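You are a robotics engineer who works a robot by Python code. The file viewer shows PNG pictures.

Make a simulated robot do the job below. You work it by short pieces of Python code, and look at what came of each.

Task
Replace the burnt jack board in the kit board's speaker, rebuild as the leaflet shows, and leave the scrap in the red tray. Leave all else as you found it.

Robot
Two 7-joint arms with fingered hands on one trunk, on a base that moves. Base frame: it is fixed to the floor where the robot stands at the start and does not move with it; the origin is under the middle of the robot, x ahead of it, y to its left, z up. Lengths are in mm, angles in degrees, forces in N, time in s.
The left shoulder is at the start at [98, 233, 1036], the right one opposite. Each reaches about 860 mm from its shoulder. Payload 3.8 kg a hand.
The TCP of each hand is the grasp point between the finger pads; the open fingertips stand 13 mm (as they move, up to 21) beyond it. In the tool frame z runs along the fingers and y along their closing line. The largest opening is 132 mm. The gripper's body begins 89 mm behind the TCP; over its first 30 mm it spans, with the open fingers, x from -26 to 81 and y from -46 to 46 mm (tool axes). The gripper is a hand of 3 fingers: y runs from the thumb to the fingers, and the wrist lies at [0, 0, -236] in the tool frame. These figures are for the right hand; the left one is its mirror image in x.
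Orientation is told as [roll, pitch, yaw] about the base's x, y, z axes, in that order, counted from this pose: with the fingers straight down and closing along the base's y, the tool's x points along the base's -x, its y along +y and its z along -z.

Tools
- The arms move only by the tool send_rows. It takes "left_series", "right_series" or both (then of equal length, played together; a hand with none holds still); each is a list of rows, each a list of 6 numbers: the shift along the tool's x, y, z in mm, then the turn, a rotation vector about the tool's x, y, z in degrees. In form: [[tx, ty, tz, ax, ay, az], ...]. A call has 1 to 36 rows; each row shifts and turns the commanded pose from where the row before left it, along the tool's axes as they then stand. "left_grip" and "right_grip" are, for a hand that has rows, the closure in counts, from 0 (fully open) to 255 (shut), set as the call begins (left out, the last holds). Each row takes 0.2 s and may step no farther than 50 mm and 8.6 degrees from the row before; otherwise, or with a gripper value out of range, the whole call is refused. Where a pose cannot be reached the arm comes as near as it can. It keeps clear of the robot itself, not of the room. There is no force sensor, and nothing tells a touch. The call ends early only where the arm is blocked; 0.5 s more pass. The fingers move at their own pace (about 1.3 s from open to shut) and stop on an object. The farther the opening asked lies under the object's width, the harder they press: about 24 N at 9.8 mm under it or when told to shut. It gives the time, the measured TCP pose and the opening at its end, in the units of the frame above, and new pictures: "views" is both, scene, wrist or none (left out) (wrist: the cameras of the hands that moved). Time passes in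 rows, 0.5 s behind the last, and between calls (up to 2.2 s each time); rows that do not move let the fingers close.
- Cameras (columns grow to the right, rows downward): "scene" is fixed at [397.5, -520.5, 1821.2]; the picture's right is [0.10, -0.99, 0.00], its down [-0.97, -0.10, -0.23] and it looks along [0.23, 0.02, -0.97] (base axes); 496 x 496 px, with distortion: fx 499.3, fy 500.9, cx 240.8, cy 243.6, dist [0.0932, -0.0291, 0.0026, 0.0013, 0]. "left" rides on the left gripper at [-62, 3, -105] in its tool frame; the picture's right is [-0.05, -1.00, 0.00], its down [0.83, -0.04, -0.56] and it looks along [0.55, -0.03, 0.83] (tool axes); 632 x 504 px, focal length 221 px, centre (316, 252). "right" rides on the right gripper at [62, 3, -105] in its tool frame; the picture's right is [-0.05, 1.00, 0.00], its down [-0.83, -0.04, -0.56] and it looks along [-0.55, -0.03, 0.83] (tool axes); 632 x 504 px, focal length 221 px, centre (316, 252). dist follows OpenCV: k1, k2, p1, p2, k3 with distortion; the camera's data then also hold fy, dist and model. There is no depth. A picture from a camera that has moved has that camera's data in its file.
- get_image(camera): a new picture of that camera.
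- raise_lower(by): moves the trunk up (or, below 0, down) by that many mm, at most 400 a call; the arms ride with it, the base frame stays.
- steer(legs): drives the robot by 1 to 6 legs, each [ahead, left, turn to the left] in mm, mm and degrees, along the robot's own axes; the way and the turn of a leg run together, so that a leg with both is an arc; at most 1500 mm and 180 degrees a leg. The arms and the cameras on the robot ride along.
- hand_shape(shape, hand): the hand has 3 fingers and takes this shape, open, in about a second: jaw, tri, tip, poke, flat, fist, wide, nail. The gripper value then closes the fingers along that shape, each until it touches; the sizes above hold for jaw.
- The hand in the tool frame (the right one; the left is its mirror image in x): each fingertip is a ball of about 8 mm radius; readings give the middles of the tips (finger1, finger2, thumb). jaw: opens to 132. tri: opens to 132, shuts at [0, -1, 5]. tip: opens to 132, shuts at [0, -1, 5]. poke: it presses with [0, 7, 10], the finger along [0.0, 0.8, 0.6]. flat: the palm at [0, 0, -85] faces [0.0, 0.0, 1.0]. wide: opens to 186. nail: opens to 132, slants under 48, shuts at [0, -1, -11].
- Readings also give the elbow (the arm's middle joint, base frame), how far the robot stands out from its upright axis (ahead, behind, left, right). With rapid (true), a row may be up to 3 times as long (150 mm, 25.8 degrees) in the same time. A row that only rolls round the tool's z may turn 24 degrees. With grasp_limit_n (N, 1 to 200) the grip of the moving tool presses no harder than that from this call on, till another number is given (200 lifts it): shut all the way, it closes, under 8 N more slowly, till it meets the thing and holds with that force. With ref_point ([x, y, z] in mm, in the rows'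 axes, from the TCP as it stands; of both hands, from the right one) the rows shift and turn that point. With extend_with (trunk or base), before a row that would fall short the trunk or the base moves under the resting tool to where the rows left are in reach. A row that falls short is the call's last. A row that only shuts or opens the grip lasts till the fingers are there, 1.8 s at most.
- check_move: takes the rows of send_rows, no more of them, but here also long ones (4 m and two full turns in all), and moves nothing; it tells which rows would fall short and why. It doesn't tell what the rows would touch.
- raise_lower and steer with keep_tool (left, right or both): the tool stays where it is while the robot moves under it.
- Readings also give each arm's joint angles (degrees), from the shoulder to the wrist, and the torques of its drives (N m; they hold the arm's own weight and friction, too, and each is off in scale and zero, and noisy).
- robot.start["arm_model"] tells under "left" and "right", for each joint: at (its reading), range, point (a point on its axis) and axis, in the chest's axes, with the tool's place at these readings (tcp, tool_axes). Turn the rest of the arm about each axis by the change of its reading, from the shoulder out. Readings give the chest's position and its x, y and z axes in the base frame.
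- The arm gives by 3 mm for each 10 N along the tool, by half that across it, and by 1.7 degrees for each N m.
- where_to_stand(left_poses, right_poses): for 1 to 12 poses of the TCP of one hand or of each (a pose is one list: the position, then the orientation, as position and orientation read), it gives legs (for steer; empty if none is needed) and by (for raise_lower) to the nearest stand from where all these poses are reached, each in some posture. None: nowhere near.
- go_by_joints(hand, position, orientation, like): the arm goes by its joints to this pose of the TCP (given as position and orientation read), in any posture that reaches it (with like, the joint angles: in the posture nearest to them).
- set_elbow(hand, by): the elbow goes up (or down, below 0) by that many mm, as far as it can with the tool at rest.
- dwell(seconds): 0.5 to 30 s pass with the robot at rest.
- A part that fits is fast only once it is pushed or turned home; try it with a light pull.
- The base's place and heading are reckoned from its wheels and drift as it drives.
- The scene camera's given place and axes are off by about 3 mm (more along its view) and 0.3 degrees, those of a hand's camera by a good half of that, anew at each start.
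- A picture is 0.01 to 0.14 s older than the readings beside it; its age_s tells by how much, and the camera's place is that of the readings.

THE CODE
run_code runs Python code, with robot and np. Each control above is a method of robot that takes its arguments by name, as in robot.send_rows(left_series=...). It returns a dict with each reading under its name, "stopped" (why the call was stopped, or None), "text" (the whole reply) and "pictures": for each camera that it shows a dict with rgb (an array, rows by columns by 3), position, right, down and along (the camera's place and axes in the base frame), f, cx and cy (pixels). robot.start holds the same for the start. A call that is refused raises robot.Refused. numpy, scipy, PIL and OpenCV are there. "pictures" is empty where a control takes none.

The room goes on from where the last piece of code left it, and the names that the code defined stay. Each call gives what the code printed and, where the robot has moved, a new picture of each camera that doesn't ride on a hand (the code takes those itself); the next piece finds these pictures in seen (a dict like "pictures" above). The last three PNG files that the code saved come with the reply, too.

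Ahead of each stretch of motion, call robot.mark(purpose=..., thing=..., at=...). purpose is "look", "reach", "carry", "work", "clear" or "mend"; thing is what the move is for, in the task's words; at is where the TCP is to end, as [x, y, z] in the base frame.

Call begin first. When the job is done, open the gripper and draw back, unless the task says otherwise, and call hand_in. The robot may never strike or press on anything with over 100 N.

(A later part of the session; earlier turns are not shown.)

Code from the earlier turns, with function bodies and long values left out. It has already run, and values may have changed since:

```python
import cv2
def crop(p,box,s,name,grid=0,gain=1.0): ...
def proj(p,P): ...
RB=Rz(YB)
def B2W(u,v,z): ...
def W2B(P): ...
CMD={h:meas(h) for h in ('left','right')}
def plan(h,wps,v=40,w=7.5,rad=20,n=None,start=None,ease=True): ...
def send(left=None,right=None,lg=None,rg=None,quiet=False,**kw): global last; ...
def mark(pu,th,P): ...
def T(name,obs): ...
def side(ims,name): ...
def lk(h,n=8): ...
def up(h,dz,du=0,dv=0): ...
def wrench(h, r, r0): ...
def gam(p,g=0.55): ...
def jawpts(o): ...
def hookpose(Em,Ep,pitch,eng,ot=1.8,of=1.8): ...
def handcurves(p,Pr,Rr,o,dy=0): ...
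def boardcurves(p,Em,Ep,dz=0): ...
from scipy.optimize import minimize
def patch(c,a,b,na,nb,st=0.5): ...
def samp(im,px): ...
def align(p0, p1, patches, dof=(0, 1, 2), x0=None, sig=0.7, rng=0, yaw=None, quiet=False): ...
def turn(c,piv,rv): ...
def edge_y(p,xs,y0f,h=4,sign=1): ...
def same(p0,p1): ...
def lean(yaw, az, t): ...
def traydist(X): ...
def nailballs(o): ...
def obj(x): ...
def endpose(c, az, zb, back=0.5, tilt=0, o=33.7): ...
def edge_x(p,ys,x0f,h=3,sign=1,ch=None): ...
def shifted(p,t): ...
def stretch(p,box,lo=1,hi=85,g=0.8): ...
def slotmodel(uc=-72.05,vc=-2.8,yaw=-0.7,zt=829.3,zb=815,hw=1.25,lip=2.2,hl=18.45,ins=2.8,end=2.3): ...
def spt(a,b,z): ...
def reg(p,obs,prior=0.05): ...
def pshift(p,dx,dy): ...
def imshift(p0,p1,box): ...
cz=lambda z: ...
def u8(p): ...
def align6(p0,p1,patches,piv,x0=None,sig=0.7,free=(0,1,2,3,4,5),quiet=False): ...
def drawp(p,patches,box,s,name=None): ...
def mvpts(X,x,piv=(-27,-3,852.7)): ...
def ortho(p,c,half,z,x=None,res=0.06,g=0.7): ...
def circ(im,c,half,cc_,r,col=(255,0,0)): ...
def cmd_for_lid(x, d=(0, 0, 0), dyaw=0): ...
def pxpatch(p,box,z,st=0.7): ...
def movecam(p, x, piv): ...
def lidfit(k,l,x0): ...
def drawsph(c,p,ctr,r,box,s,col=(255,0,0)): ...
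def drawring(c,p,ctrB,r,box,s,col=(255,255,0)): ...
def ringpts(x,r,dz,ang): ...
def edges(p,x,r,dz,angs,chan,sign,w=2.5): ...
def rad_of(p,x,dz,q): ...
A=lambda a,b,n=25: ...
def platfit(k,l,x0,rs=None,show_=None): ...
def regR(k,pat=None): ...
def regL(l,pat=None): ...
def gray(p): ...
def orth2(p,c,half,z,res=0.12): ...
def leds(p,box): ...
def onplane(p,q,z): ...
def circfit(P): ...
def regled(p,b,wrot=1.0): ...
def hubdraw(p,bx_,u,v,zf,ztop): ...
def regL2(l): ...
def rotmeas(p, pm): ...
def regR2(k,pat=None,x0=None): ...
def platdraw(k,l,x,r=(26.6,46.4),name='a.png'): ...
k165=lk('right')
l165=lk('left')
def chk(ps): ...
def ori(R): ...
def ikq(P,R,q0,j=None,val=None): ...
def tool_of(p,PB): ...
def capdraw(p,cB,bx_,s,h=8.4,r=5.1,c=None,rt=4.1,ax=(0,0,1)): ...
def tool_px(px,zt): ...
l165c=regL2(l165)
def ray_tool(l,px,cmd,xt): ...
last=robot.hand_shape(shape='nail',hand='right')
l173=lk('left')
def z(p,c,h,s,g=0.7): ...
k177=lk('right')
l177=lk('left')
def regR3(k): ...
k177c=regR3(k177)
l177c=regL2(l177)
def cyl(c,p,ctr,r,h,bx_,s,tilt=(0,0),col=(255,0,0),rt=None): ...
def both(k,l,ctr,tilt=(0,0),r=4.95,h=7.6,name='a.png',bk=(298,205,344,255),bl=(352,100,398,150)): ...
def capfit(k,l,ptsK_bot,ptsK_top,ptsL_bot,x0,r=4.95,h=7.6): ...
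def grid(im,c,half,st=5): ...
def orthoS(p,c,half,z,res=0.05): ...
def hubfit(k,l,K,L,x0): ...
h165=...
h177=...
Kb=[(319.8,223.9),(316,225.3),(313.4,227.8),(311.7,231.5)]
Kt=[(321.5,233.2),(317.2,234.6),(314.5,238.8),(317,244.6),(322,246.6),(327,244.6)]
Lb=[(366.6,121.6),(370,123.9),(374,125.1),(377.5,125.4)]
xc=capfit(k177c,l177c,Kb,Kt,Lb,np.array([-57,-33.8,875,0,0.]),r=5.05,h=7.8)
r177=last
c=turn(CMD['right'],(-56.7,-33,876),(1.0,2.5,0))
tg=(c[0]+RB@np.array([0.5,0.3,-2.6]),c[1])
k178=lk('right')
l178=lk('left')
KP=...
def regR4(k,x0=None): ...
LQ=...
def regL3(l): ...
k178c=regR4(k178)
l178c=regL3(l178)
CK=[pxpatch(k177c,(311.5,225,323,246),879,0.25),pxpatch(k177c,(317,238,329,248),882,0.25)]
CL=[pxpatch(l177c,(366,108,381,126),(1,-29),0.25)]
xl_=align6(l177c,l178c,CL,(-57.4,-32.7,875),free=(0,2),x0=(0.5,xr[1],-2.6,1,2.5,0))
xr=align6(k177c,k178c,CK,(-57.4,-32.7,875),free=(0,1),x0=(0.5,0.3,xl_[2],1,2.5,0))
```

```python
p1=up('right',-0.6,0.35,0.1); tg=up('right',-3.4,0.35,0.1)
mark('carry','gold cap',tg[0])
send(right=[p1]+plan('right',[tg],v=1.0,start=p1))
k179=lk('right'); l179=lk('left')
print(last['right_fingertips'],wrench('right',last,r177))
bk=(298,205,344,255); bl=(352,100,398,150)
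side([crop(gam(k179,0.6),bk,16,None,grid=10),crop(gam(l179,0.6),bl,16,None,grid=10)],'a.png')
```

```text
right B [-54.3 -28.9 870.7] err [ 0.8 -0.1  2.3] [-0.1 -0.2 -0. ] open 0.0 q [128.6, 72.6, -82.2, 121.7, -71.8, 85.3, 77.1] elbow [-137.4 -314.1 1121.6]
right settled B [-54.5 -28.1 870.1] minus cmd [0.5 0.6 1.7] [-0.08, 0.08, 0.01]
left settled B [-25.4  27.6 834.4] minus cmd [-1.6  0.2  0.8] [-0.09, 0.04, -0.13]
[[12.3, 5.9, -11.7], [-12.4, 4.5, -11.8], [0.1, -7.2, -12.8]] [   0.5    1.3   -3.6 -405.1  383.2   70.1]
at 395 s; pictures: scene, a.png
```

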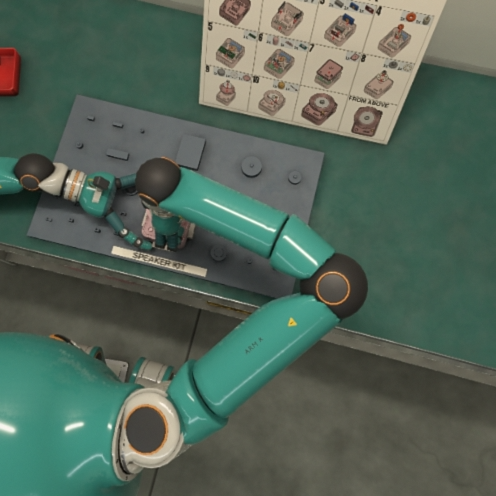

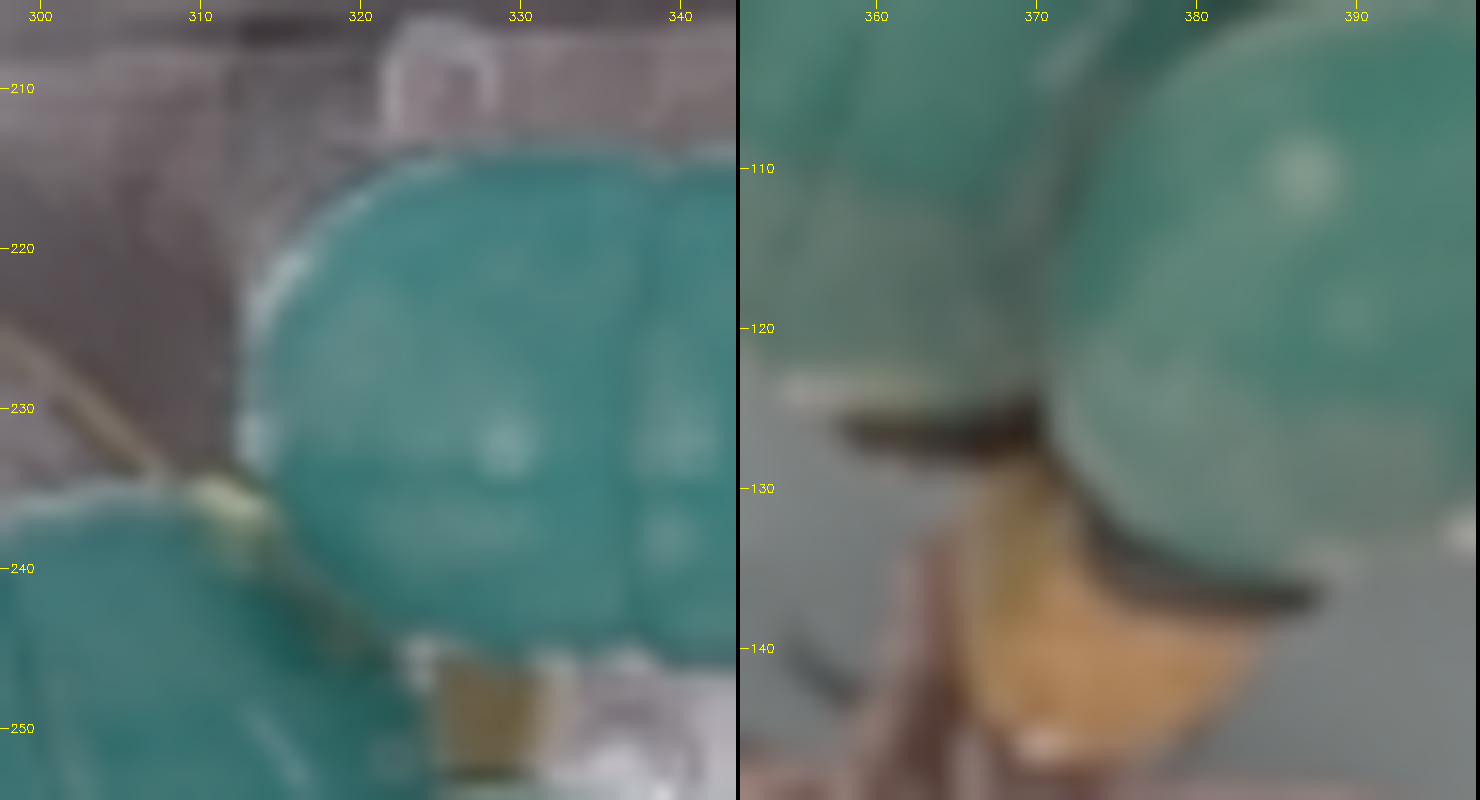

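```python
k180=lk('right',16); l180=lk('left',16)
k180c=regR4(k180); l180c=regL3(l180)
side([crop(gam(k180,0.6),(270,190,380,310),8,None,grid=10),crop(gam(l180,0.7),(320,90,430,210),8,None,grid=10)],'a.png')
side([crop(gam(k180,0.6),(305,225,350,270),20,None,grid=5),crop(gam(l180,0.8),(352,115,397,160),20,None,grid=5)],'b.png')
```

```text
right settled B [-54.5 -28.1 870.1] minus cmd [0.5 0.6 1.7] [-0.08, 0.08, 0.01]
left settled B [-25.4  27.6 834.4] minus cmd [-1.6  0.2  0.8] [-0.09, 0.04, -0.13]
pose [0.12, -0.07, -3.28, 0.07, -0.03, 0.2] ncc [0.95, 0.99, 0.97, 0.89, 0.15, 0.9, 0.97, 0.79, 1.0]
pose [0.1, -0.12, -0.36, 0.0, 0.0, 0.0] ncc [0.98, 0.97, 0.98, 0.99, 1.0, 0.99, 0.99, 0.99, 0.77, 0.94, 0.99]
at 395 s; pictures: a.png, b.png
```

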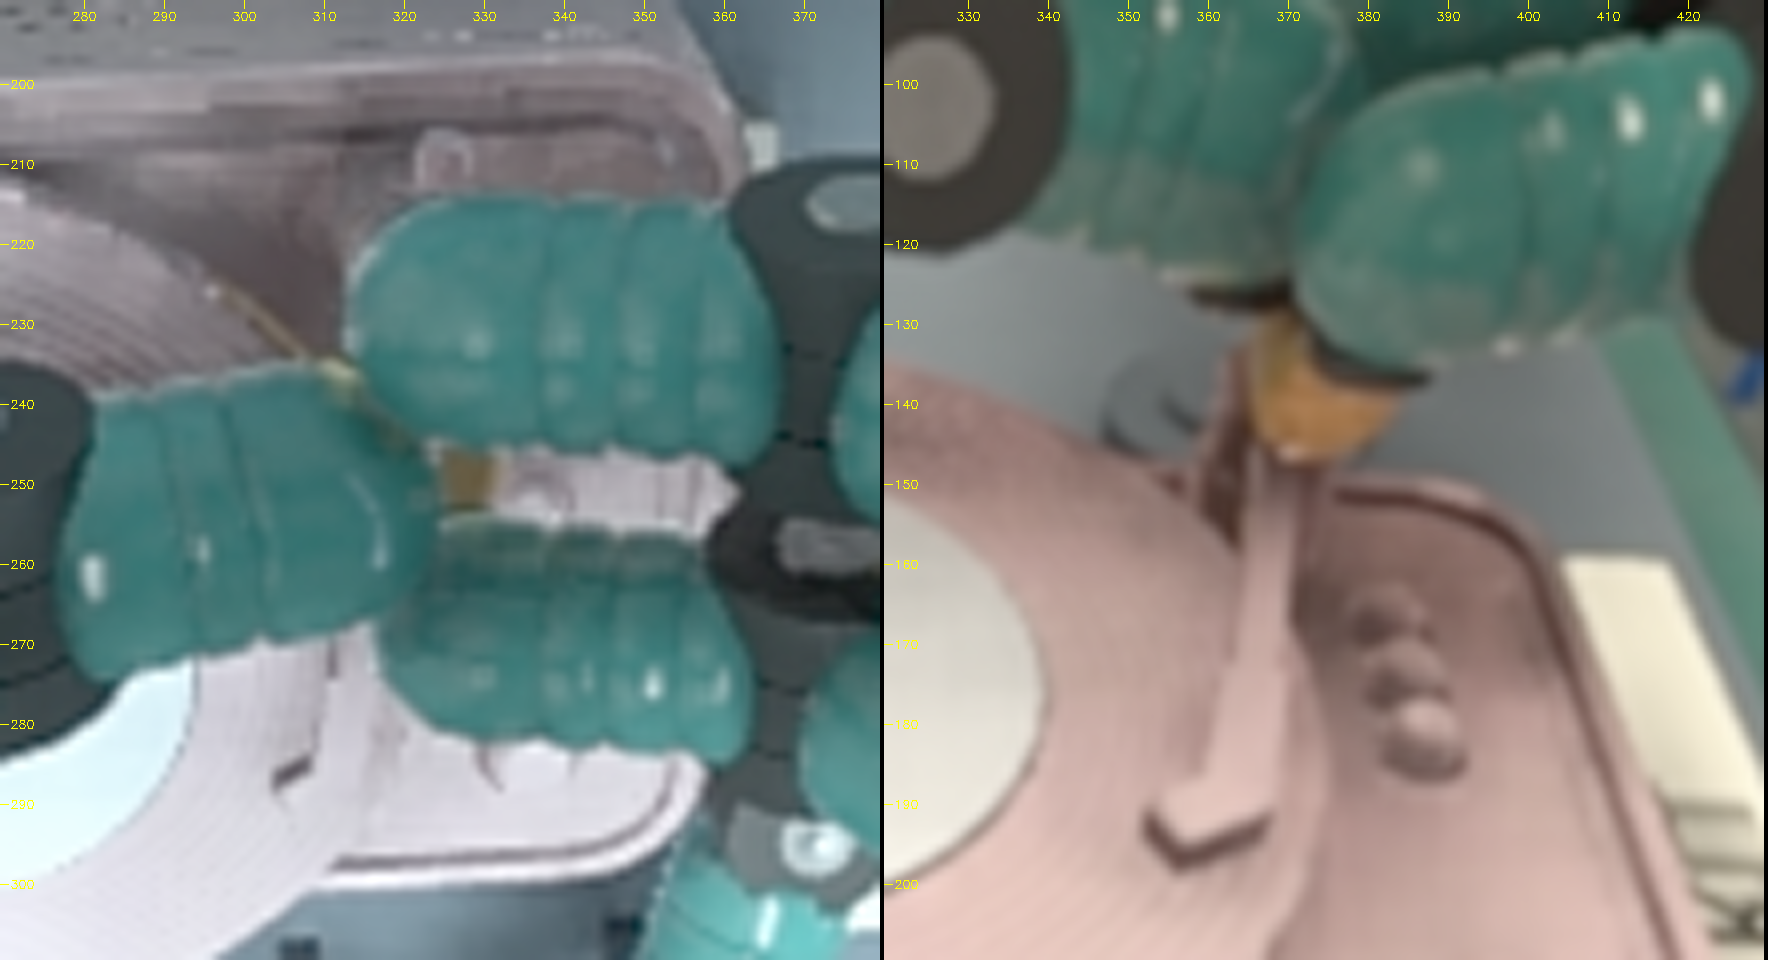

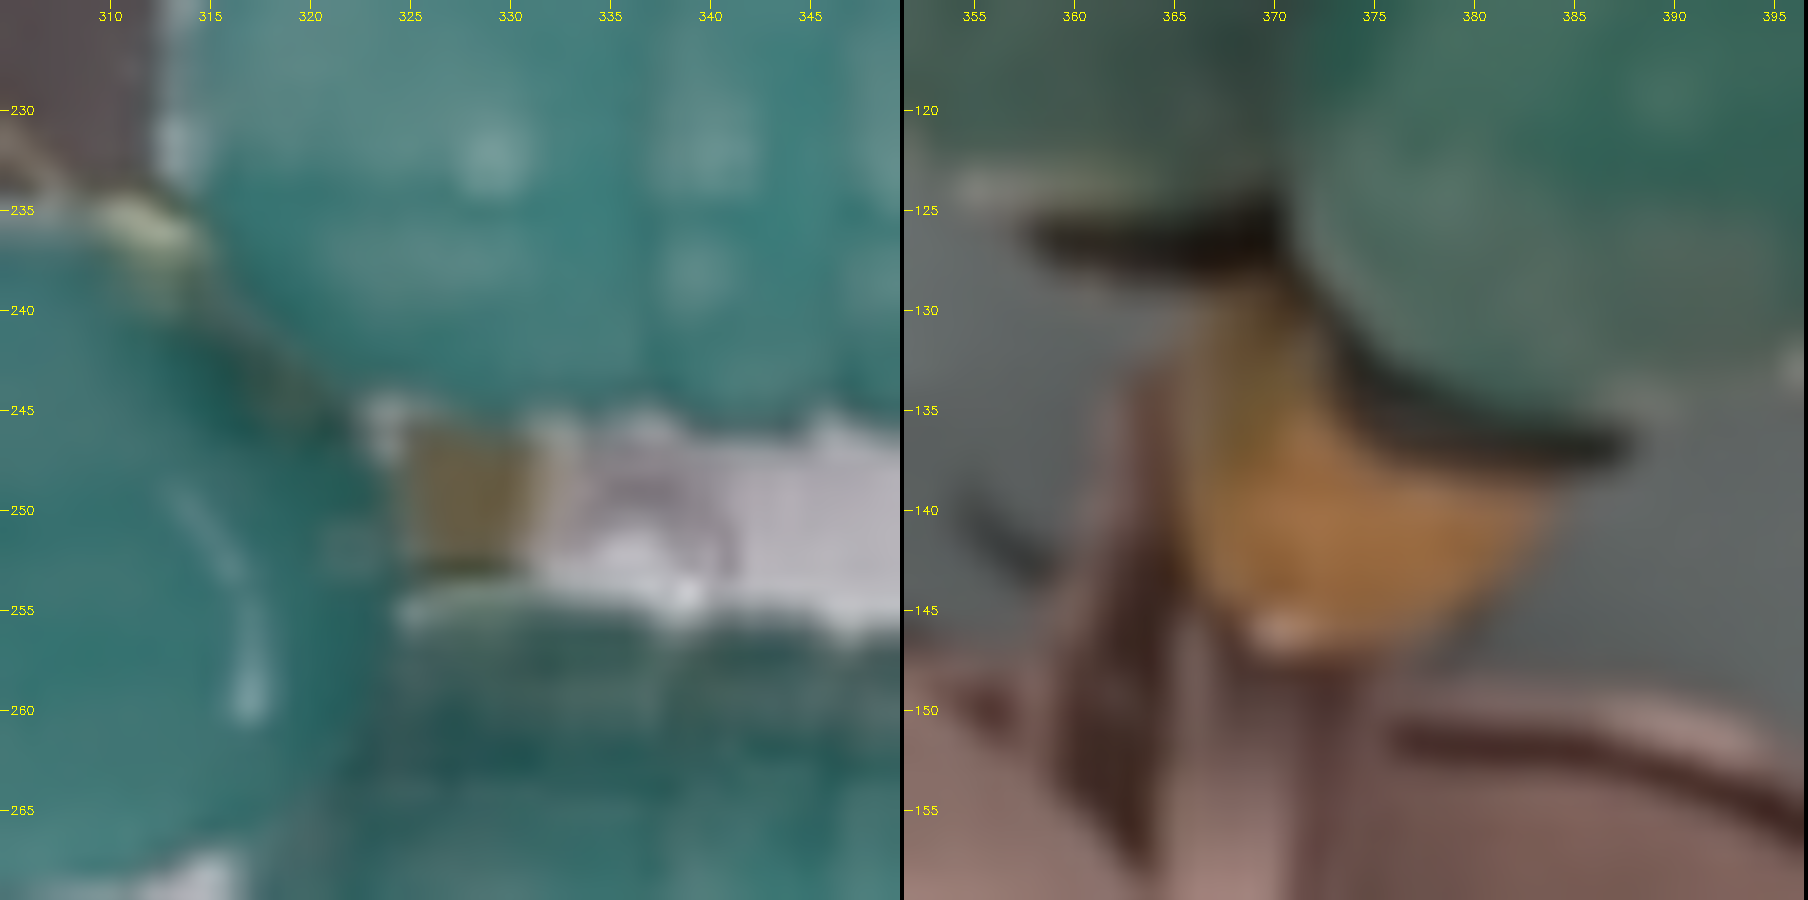

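```python
ims=[crop(gam(globals()[n],0.7),(345,105,395,165),7,None,grid=10) for n in ('l8','l12','l13','l14','l165')]
side(ims,'a.png')
for n in ('l8','l12','l13','l14'): print(n,np.round(W2B(globals()[n]['cmd'][0]),1))
def cappts(x,r=5.0,h=7.7,ch=0.9):
    c=np.array(x[:3]); az,el=np.radians(x[3:5]); a=np.array([np.cos(el)*np.cos(az),np.cos(el)*np.sin(az),np.sin(el)])
    e1=np.cross(a,[0,0,1.]) if abs(a[2])<0.99 else np.array([1.,0,0]); e1/=np.linalg.norm(e1); e2=np.cross(a,e1); t=A(0,360,73)[:,None]
    rings=[c+a*d+rr*(np.cos(t)*e1+np.sin(t)*e2) for d,rr in ((-h/2,r),(h/2-ch,r),(h/2,r-ch),(-h/2,1.7))]
    return [B2W(0,0,0)+R_@RB.T for R_ in rings]
def capshow(ps,x,boxes,s,name):
    ims=[]
    for p,b in zip(ps,boxes):
        c=crop(gam(p,0.7),b,s,None,grid=10)
        for R_,col in zip(cappts(x),((0,0,255),(255,0,0),(255,0,0),(0,255,255))):
            cv2.polylines(c,[np.round((proj(p,R_)-np.array(b[:2])+0.5)*s*8).astype(np.int32)],True,col,1,cv2.LINE_AA,3)
        ims.append(c)
    side(ims,name)
def sil(p,x,pts):
    q=np.vstack([proj(p,R_) for R_ in cappts(x)[:3]]).astype(np.float32); H=cv2.convexHull(q)
    return [cv2.pointPolygonTest(H,(float(a),float(b)),True) for a,b in pts]
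Ls=[(366.2,130),(365.4,135),(365.5,140),(367,144.3),(370,146.9),(374,147.2),(378,145.6),(381,142.8),(384,139.3)]
Ks=[(332.2,246.5),(331.6,250),(330.8,253.2)]
sols=[]
for az in range(0,360,45):
    for el in (-30,10,50):
        s=minimize(lambda x:np.sum(np.square(sil(l180c,x,Ls)))+np.sum(np.square(sil(k180c,x,Ks)))+0.02*(x[1]+25)**2,[-58,-25,869.5,az,el],method='Nelder-Mead',options=dict(initial_simplex=np.vstack([[-58,-25,869.5,az,el],np.array([-58,-25,869.5,az,el])+np.diag([1,2,1,15,15])]),xatol=0.05,fatol=1e-3))
        sols.append((s.fun,s.x))
sols.sort(key=lambda t:t[0])
for f,x in sols[:12]: print(round(f,2),np.round(x,1))
capshow((k180c,l180c),sols[0][1],((300,222,350,272),(350,112,400,162)),18,'b.png')
```

```text
l8 [-20. 190. 920.]
l12 [-25.3  85.6 853.9]
l13 [-25.3  28.8 834.8]
l14 [-25.3  28.8 834.8]
2.12 [-56.7 -22.6 871.6 110.5 -32.9]
2.12 [-56.7 -22.6 871.6 110.5 -32.9]
2.12 [-56.7 -22.6 871.6 110.5 -32.9]
2.12 [-56.7 -22.6 871.6 110.5 -32.9]
2.14 [-56.6 -23.1 871.2  19.1 -21.1]
2.14 [-56.6 -23.1 871.2  19.1 -21.1]
2.14 [-56.6 -23.1 871.2  19.2 -21.1]
2.33 [-56.6 -23.5 871.8 285.3  26.7]
2.33 [-56.6 -23.5 871.8 285.3  26.7]
2.33 [-56.6 -23.5 871.8 285.3  26.7]
2.33 [-56.6 -23.5 871.8 285.3  26.7]
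2.39 [-56.7 -21.7 872.4 243.8 -12.7]
at 395 s; pictures: a.png, b.png
```

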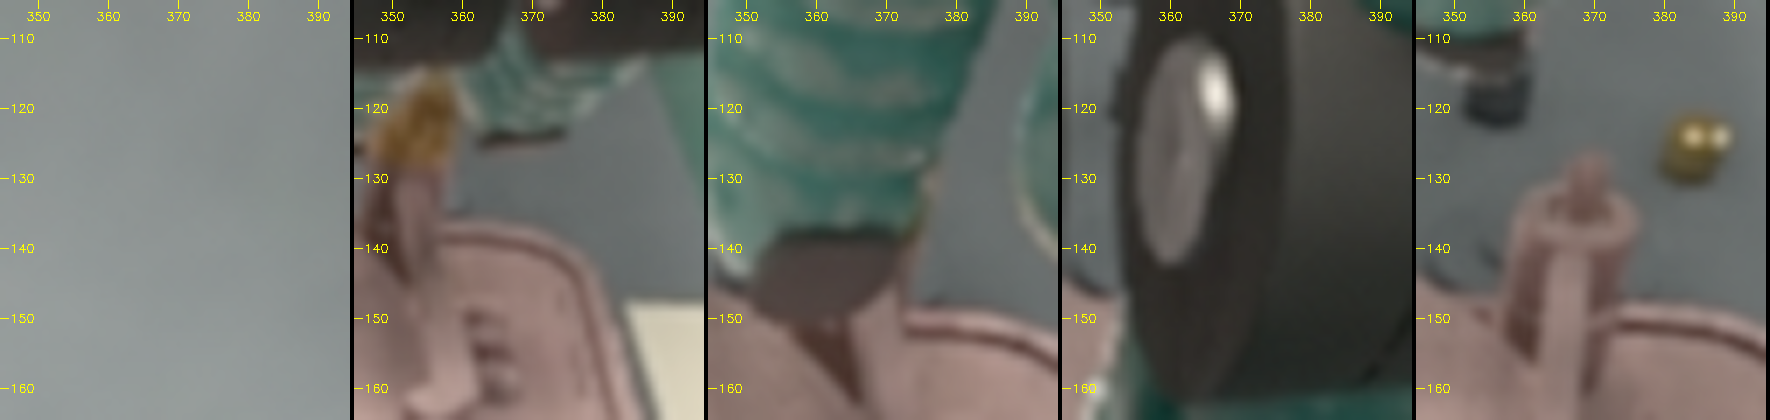

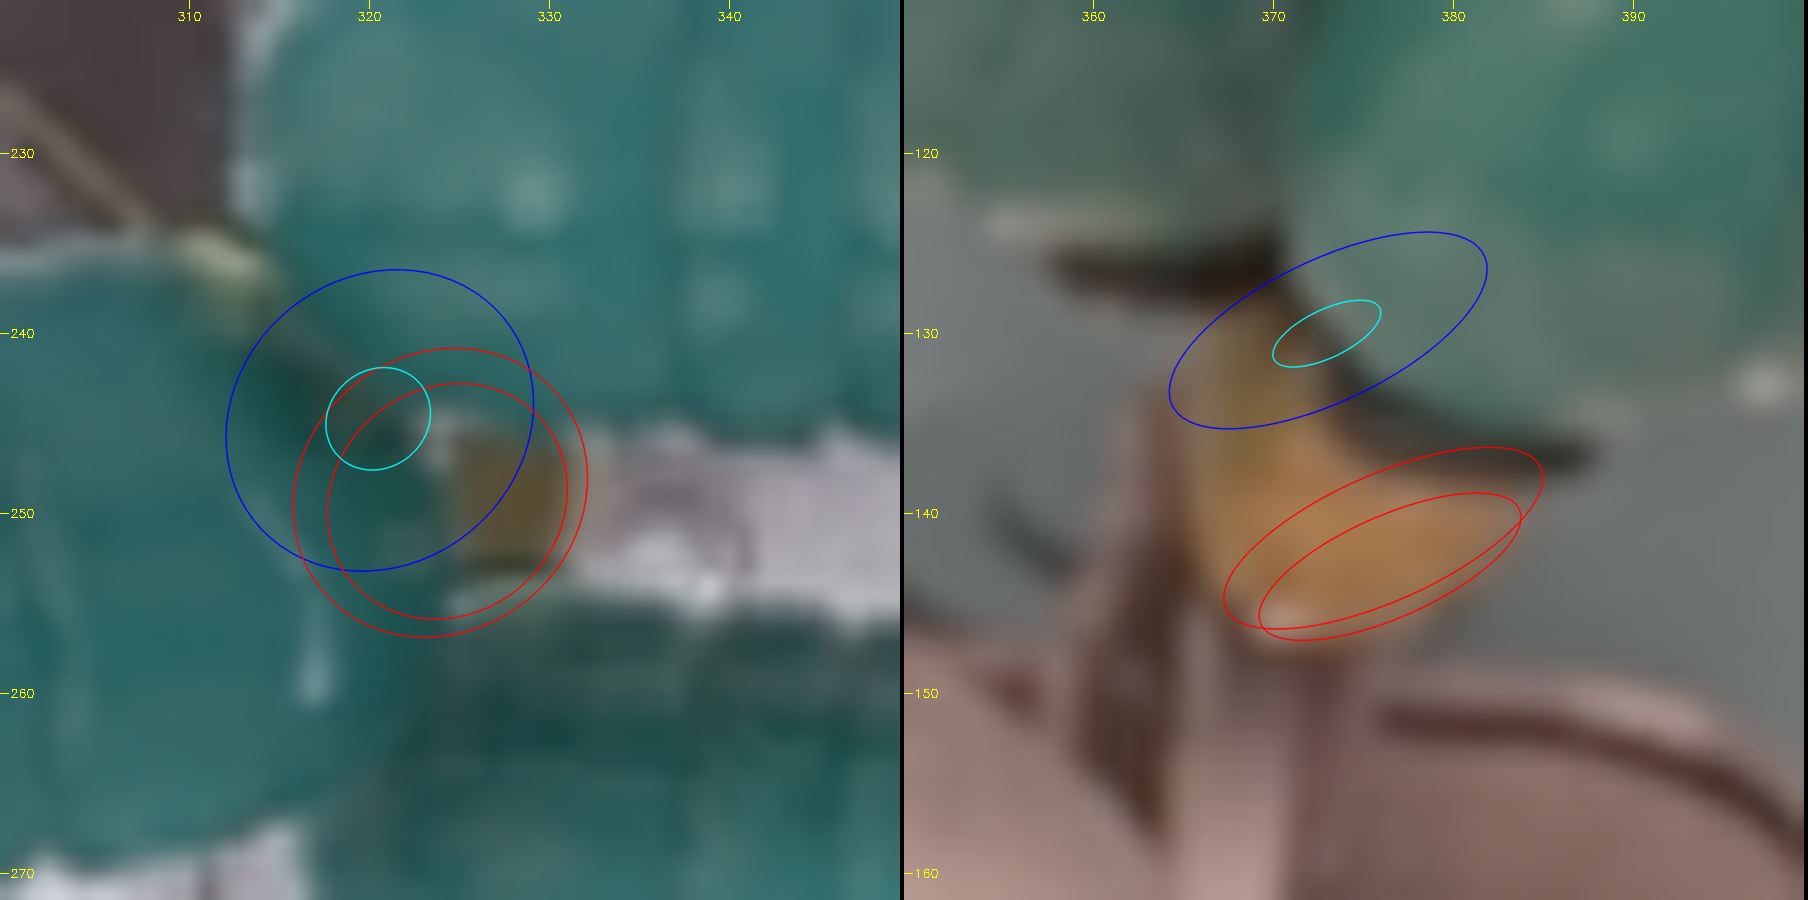

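```python
r180=last
tg=up('right',0.2,3.0,0)
mark('mend','gold cap',tg[0])
send(right=plan('right',[tg],v=0.8))
k181=lk('right'); l181=lk('left')
print(last['right_fingertips'],wrench('right',last,r177))
side([crop(gam(k181,0.6),(270,190,380,310),8,None,grid=10),crop(gam(l181,0.7),(320,90,430,210),8,None,grid=10)],'a.png')
```

```text
right B [-51.4 -28.1 870.1] err [0.6 0.7 1.5] [-0.2  0.1 -0.1] open 0.0 q [128.5, 72.2, -82.3, 121.0, -71.8, 85.4, 76.8] elbow [-136.8 -313.2 1122.4]
right settled B [-53.  -27.4 870.9] minus cmd [-1.   1.3  2.3] [-0.15, 0.13, -0.07]
left settled B [-25.3  27.5 834.6] minus cmd [-1.5  0.1  1. ] [-0.09, 0.04, -0.13]
[[11.9, 4.1, -11.1], [-11.6, 4.0, -12.5], [-0.5, -5.6, -13.1]] [   1.     0.6    0.7 -187.3  277.4   80.2]
at 397 s; pictures: scene, a.png
```

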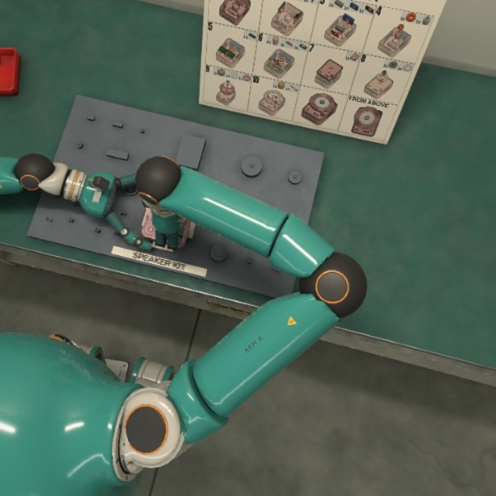

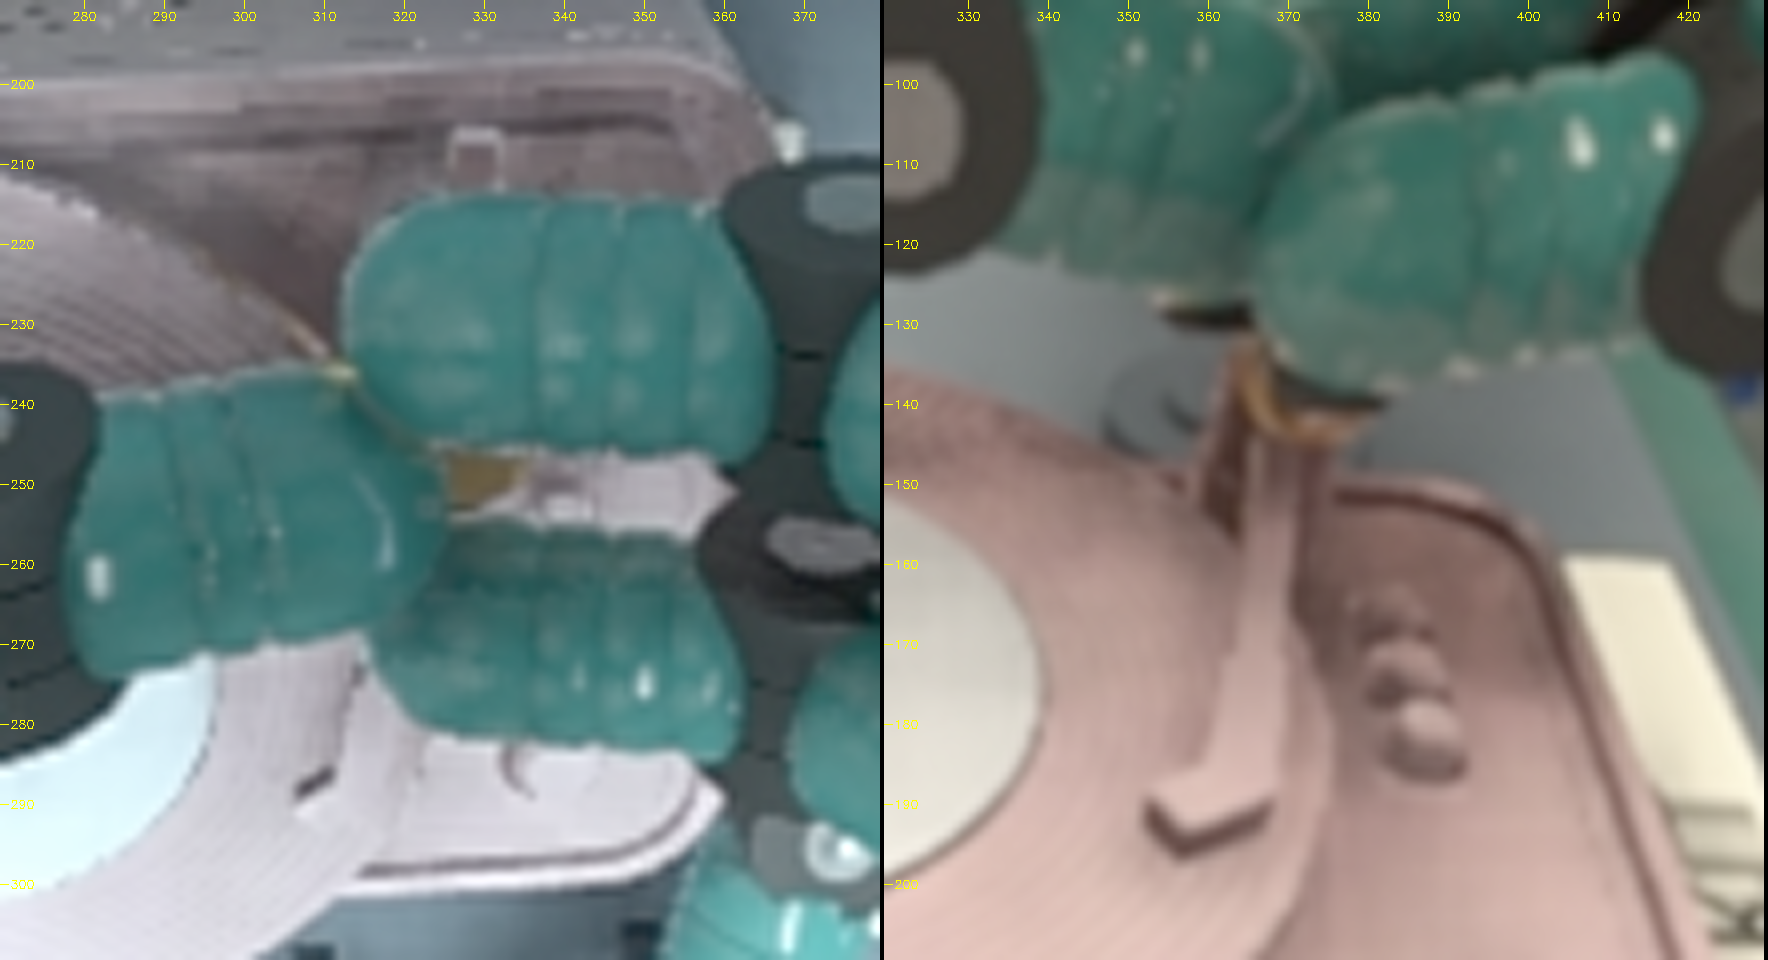

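```python
k181=lk('right',16); l181=lk('left',16)
k181c=regR4(k181); l181c=regL3(l181)
side([crop(gam(k181,0.6),(305,225,350,270),20,None,grid=5),crop(gam(l181,0.6),(348,115,393,160),20,None,grid=5)],'a.png')
print(np.round(W2B(l181c['position']),1),np.round(W2B(k181c['position']),1))
for nm,P in (('pin tip',(-56.9,-33,871.7)),('hub front',(-56,-27.5,866.5)),('rod top v-25',(-55.4,-25,865.3)),('rod top v-22',(-55,-22,865.3))): print(nm,np.round(proj(l181c,B2W(*P)),1),np.round(proj(k181c,B2W(*P)),1))
sc=robot.get_image(camera='scene'); p=sc['pictures']['scene']; crop(p,(130,180,210,260),10,'b.png')
```

```text
right settled B [-53.  -27.4 870.9] minus cmd [-1.   1.3  2.3] [-0.15, 0.13, -0.07]
left settled B [-25.3  27.5 834.6] minus cmd [-1.5  0.1  1. ] [-0.09, 0.04, -0.13]
pose [1.35, -0.59, -1.93, 0.3, 0.3, 0.28] ncc [0.96, 0.99, 0.95, 0.9, 0.13, 0.84, 0.94, 0.72, 1.0]
pose [0.09, -0.09, -0.07, 0.0, 0.0, 0.0] ncc [1.0, 0.99, 1.0, 1.0, 1.0, 0.99, 1.0, 1.0, 0.82, 0.96, 0.98]
[-22.7 104.5 932.4] [-50.7 -91.6 976.7]
pin tip [[372.8 127.1]] [[325.4 231.3]]
hub front [[370.3 140.5]] [[323.5 235.4]]
rod top v-25 [[369.3 144.6]] [[322.5 238.1]]
rod top v-22 [[369.3 147.2]] [[322.  242.5]]
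at 397 s; pictures: a.png, b.png
```

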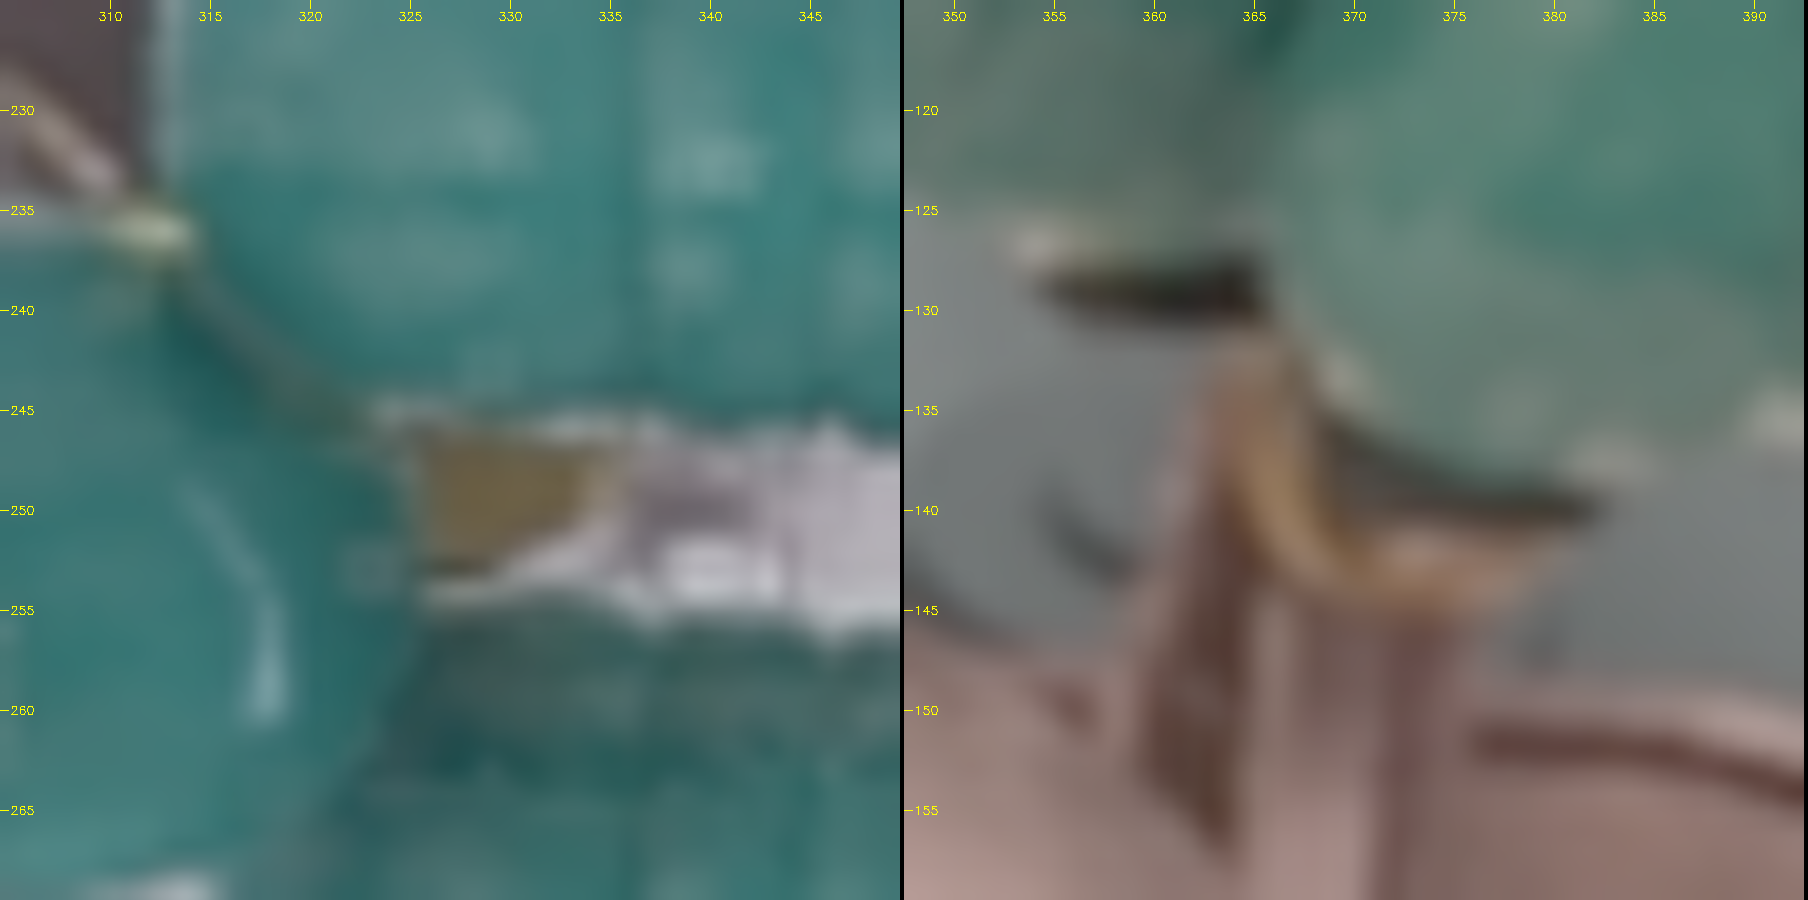

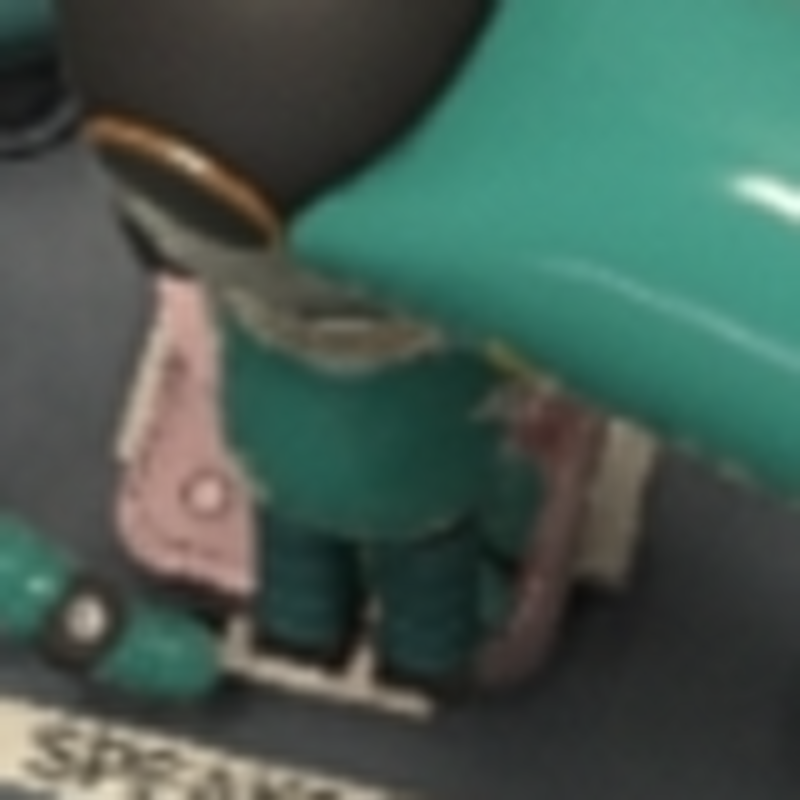

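```python
p1=up('right',3.0); tg=up('right',27,-1,0)
mark('mend','gold cap',tg[0])
send(right=plan('right',[p1],v=1.0,ease=False)+plan('right',[tg],v=8,start=p1))
k182=lk('right',16); l182=lk('left',16)
k182c=regR4(k182); l182c=regL3(l182)
side([crop(gam(k182,0.6),(295,185,355,245),15,None,grid=5),crop(gam(l182,0.8),(345,105,400,160),16,None,grid=5)],'a.png')
```

```text
right B [-52.1 -27.6 896.7] err [0.9 1.2 1.1] [-0.2  0.1 -0.1] open 0.0 q [132.0, 72.7, -81.9, 119.7, -68.3, 87.6, 76.0] elbow [-140.8 -310.3 1136.2]
right settled B [-53.2 -26.5 897.5] minus cmd [-0.2  2.3  1.9] [-0.17, 0.1, -0.06]
left settled B [-25.3  27.5 834.4] minus cmd [-1.5  0.1  0.8] [-0.1, 0.05, -0.13]
pose [0.76, -0.11, -2.71, -0.51, 0.15, -0.06] ncc [0.95, 0.98, 0.98, 0.87, 0.24, 0.75, -0.11, 0.87, 0.99]
pose [0.09, -0.09, 0.05, 0.0, 0.0, 0.0] ncc [1.0, 0.98, 1.0, 1.0, 1.0, 0.99, 1.0, 1.0, 0.82, 0.96, 0.98]
at 399 s; pictures: scene, a.png
```

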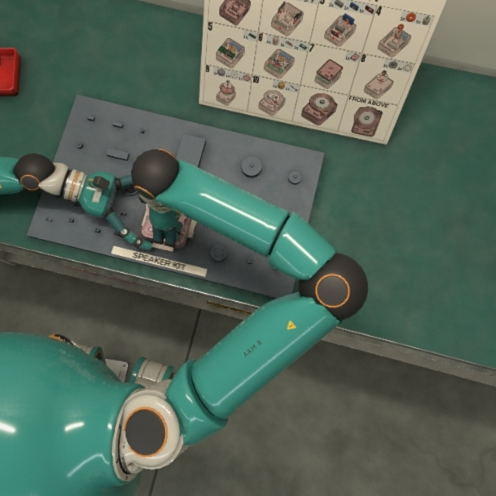

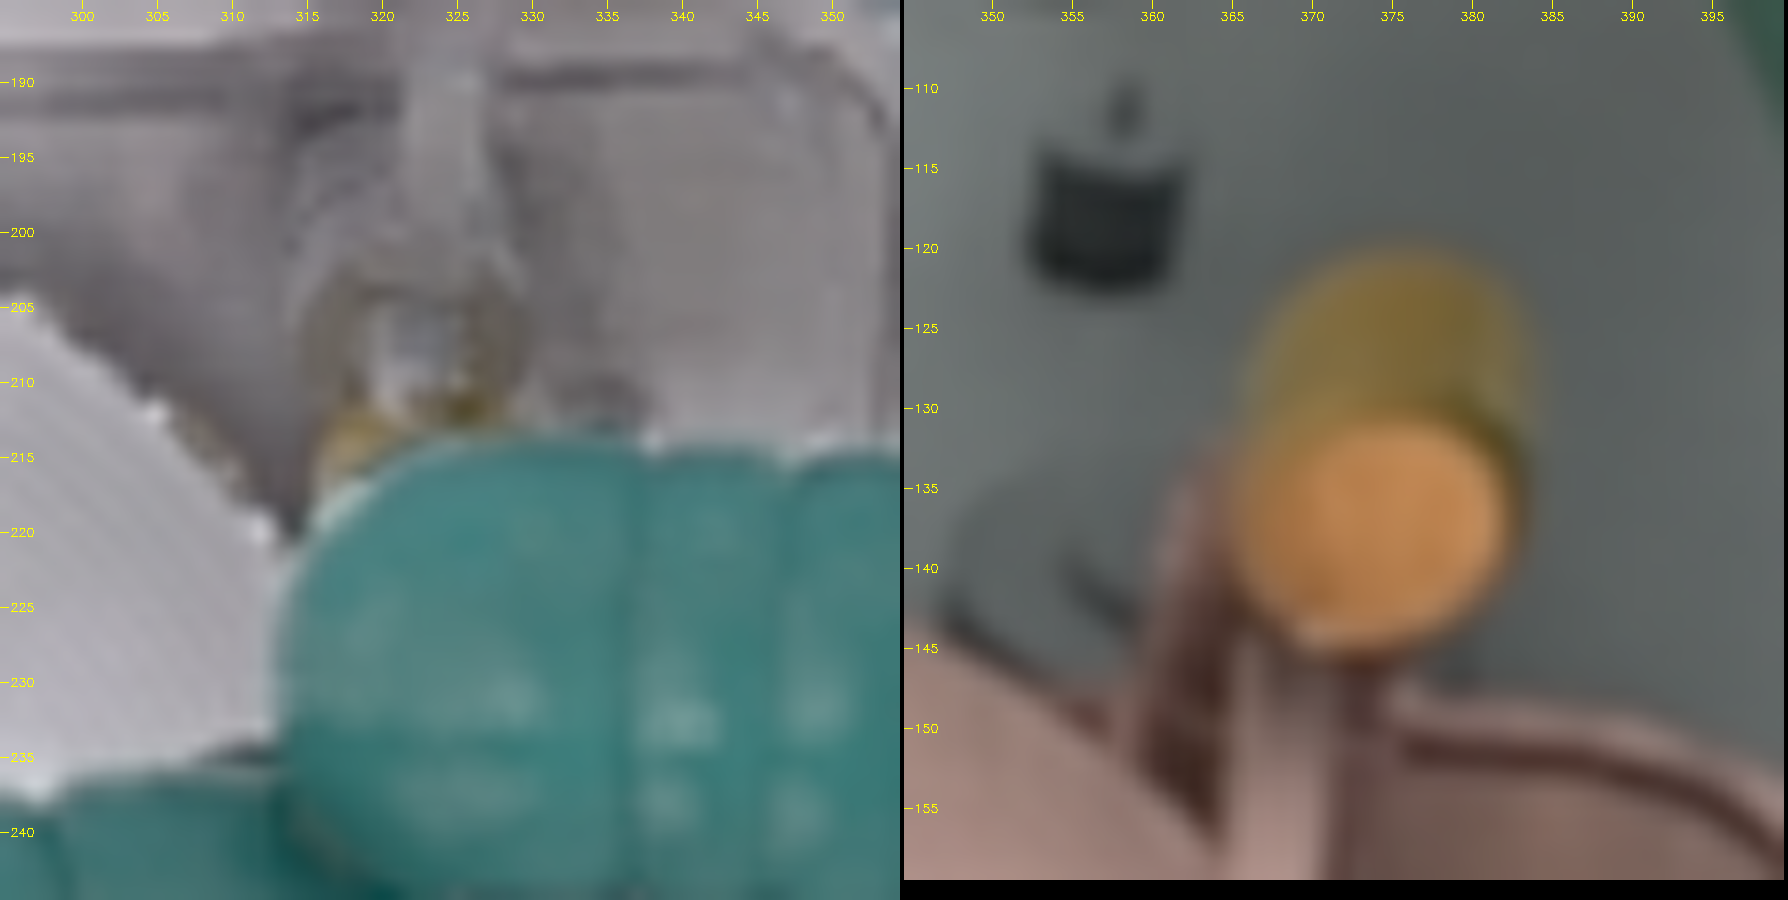

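```python
def ringd(p,x,i,pts):
    R_=cappts(x)[i]; t=np.linspace(0,72,721); q=proj(p,R_); q=np.stack([np.interp(t,np.arange(73),q[:,0]),np.interp(t,np.arange(73),q[:,1])],1)
    return [np.min(np.linalg.norm(q-np.array(z),axis=1)) for z in pts]
Ls=[(376,119.9),(371,121.3),(367,125.5),(365.3,131),(364.8,138),(366.5,142.5),(370,145.3),(374,145.7),(379,144),(382.8,139.5),(384.2,132),(383.8,126),(381,121.6)]
Lf=[(376,130.9),(380.5,132.3),(382.3,137),(379.5,142.3),(374,144.6),(371,132.5)]
Ks=[(315.5,215.5),(317,212.3),(324,210.8),(328.7,212.5)]
f=lambda x:np.sum(np.square(sil(l182c,x,Ls)))+np.sum(np.square(ringd(l182c,x,2,Lf)))+0.5*np.sum(np.square(sil(k182c,x,Ks)))
x0=np.array([-57,-27,871.5,100,-20.])
s=minimize(f,x0,method='Nelder-Mead',options=dict(initial_simplex=np.vstack([x0,x0+np.diag([1,2,1,10,10])]),xatol=0.02,fatol=1e-4,maxiter=3000)); print(round(s.fun,2),np.round(s.x,1)); x182=s.x
capshow((k182c,l182c),s.x,((295,188,350,243),(350,112,400,162)),17,'a.png')
for R_ in cappts(s.x): 
    Q=np.array([W2B(X) for X in R_]); print(np.round(Q.mean(0),1),'low',np.round(Q[np.argmin(Q[:,2])],1),'high',np.round(Q[np.argmax(Q[:,2])],1))
```

```text
8.41 [-57.2 -26.2 871.1  84.4  -9. ]
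[-57.5 -30.  871.7] low [-57.6 -30.7 866.8] high [-57.5 -29.2 876.7]
[-56.8 -23.3 870.7] low [-56.9 -24.  865.7] high [-56.8 -22.5 875.6]
[-56.7 -22.4 870.5] low [-56.8 -23.  866.5] high [-56.7 -21.7 874.6]
[-57.5 -29.9 871.7] low [-57.6 -30.2 870. ] high [-57.5 -29.7 873.4]
at 399 s; pictures: a.png
```

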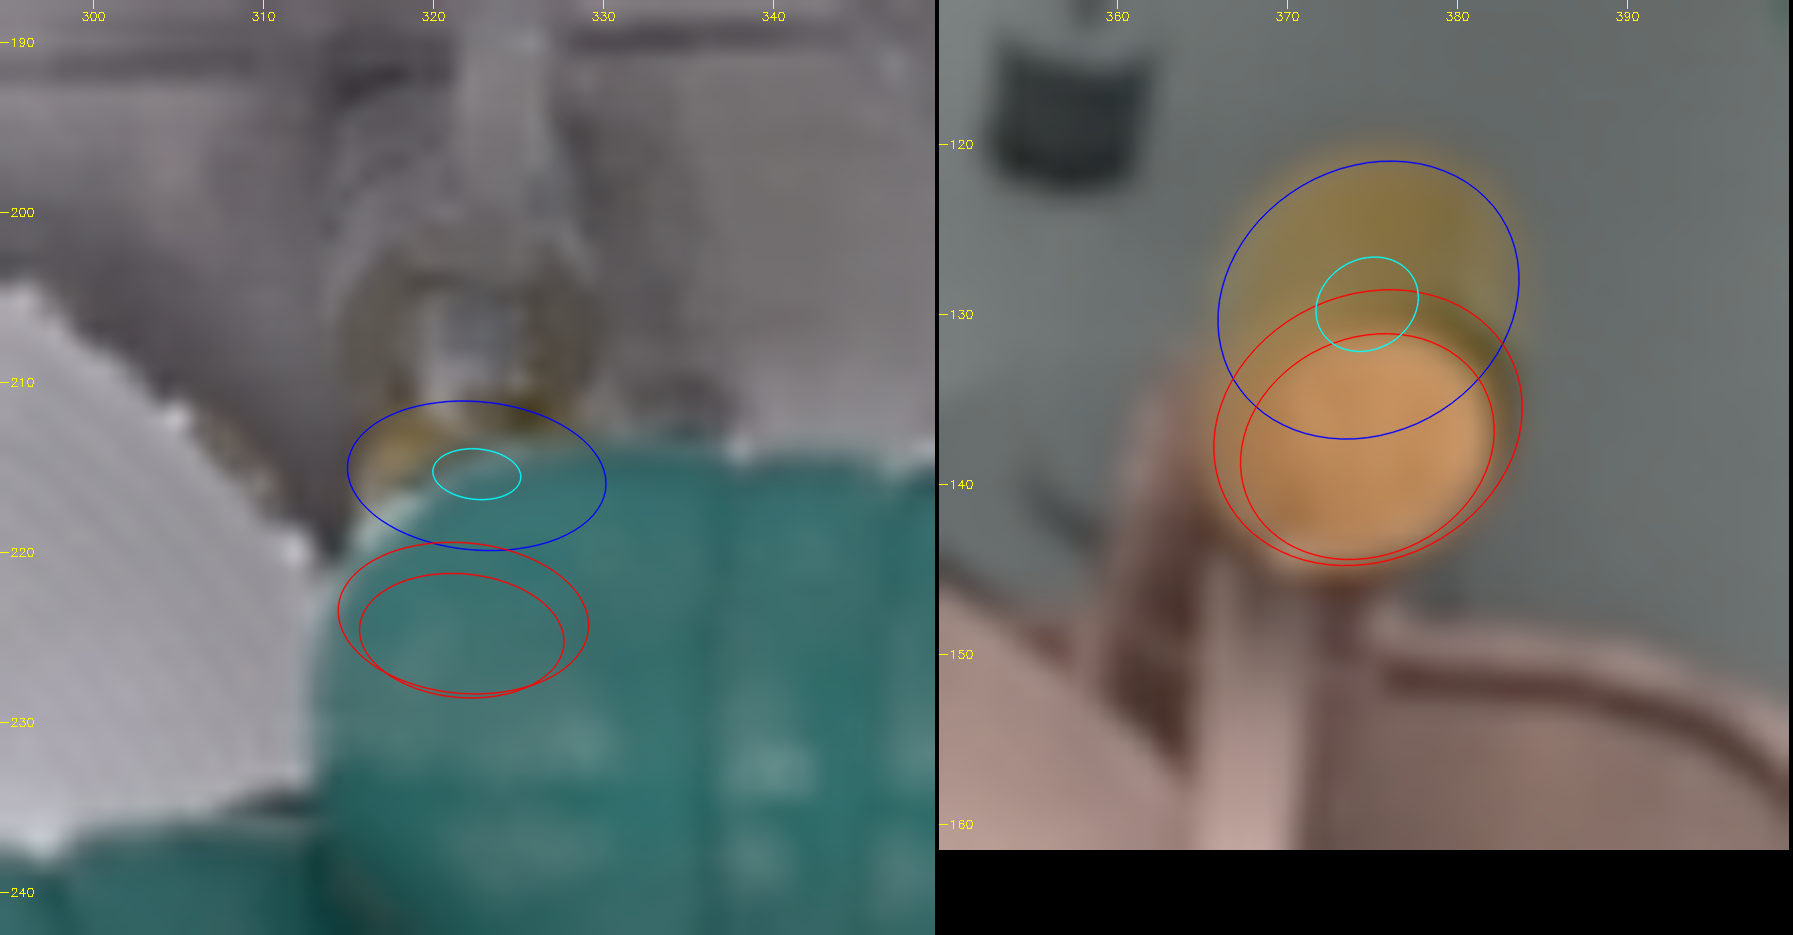

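```python
def f(y):
    global cappts
    x=y[:5]; cp_=lambda x_: cappts0(x_,r=y[5],h=y[6]); cappts=cp_
    v=np.sum(np.square(sil(l182c,x,Ls)))+np.sum(np.square(ringd(l182c,x,2,Lf)))+0.5*np.sum(np.square(sil(k182c,x,Ks)))+((y[6]-8.2)/0.4)**2
    return v
cappts0=cappts
y0=np.r_[x182,5.2,8.2]
s=minimize(f,y0,method='Nelder-Mead',options=dict(initial_simplex=np.vstack([y0,y0+np.diag([.5,1,.5,5,5,.2,.3])]),xatol=0.02,fatol=1e-4,maxiter=4000)); print(round(s.fun,2),np.round(s.x,1))
CR,CH=s.x[5:]; cappts=lambda x: cappts0(x,r=CR,h=CH); x182=s.x[:5]
capshow((k182c,l182c),x182,((295,188,350,243),(350,112,400,162)),17,'a.png')
print(np.round(RB.T@CMD['left'][1],2),np.round(W2B(CMD['left'][0]),1))
print('left cam by cmd',np.round(W2B(l182['position']),1),'registered',np.round(W2B(l182c['position']),1))
```

```text
1.99 [-57.1 -26.  871.2  83.2  -8.7   5.2   8.3]
[[-0.   1.   0. ]
 [ 0.3  0.  -0.9]
 [-0.9 -0.  -0.3]] [-23.8  27.4 833.5]
left cam by cmd [-22.6 103.  930.3] registered [-22.7 104.5 932.3]
at 399 s; pictures: a.png
```

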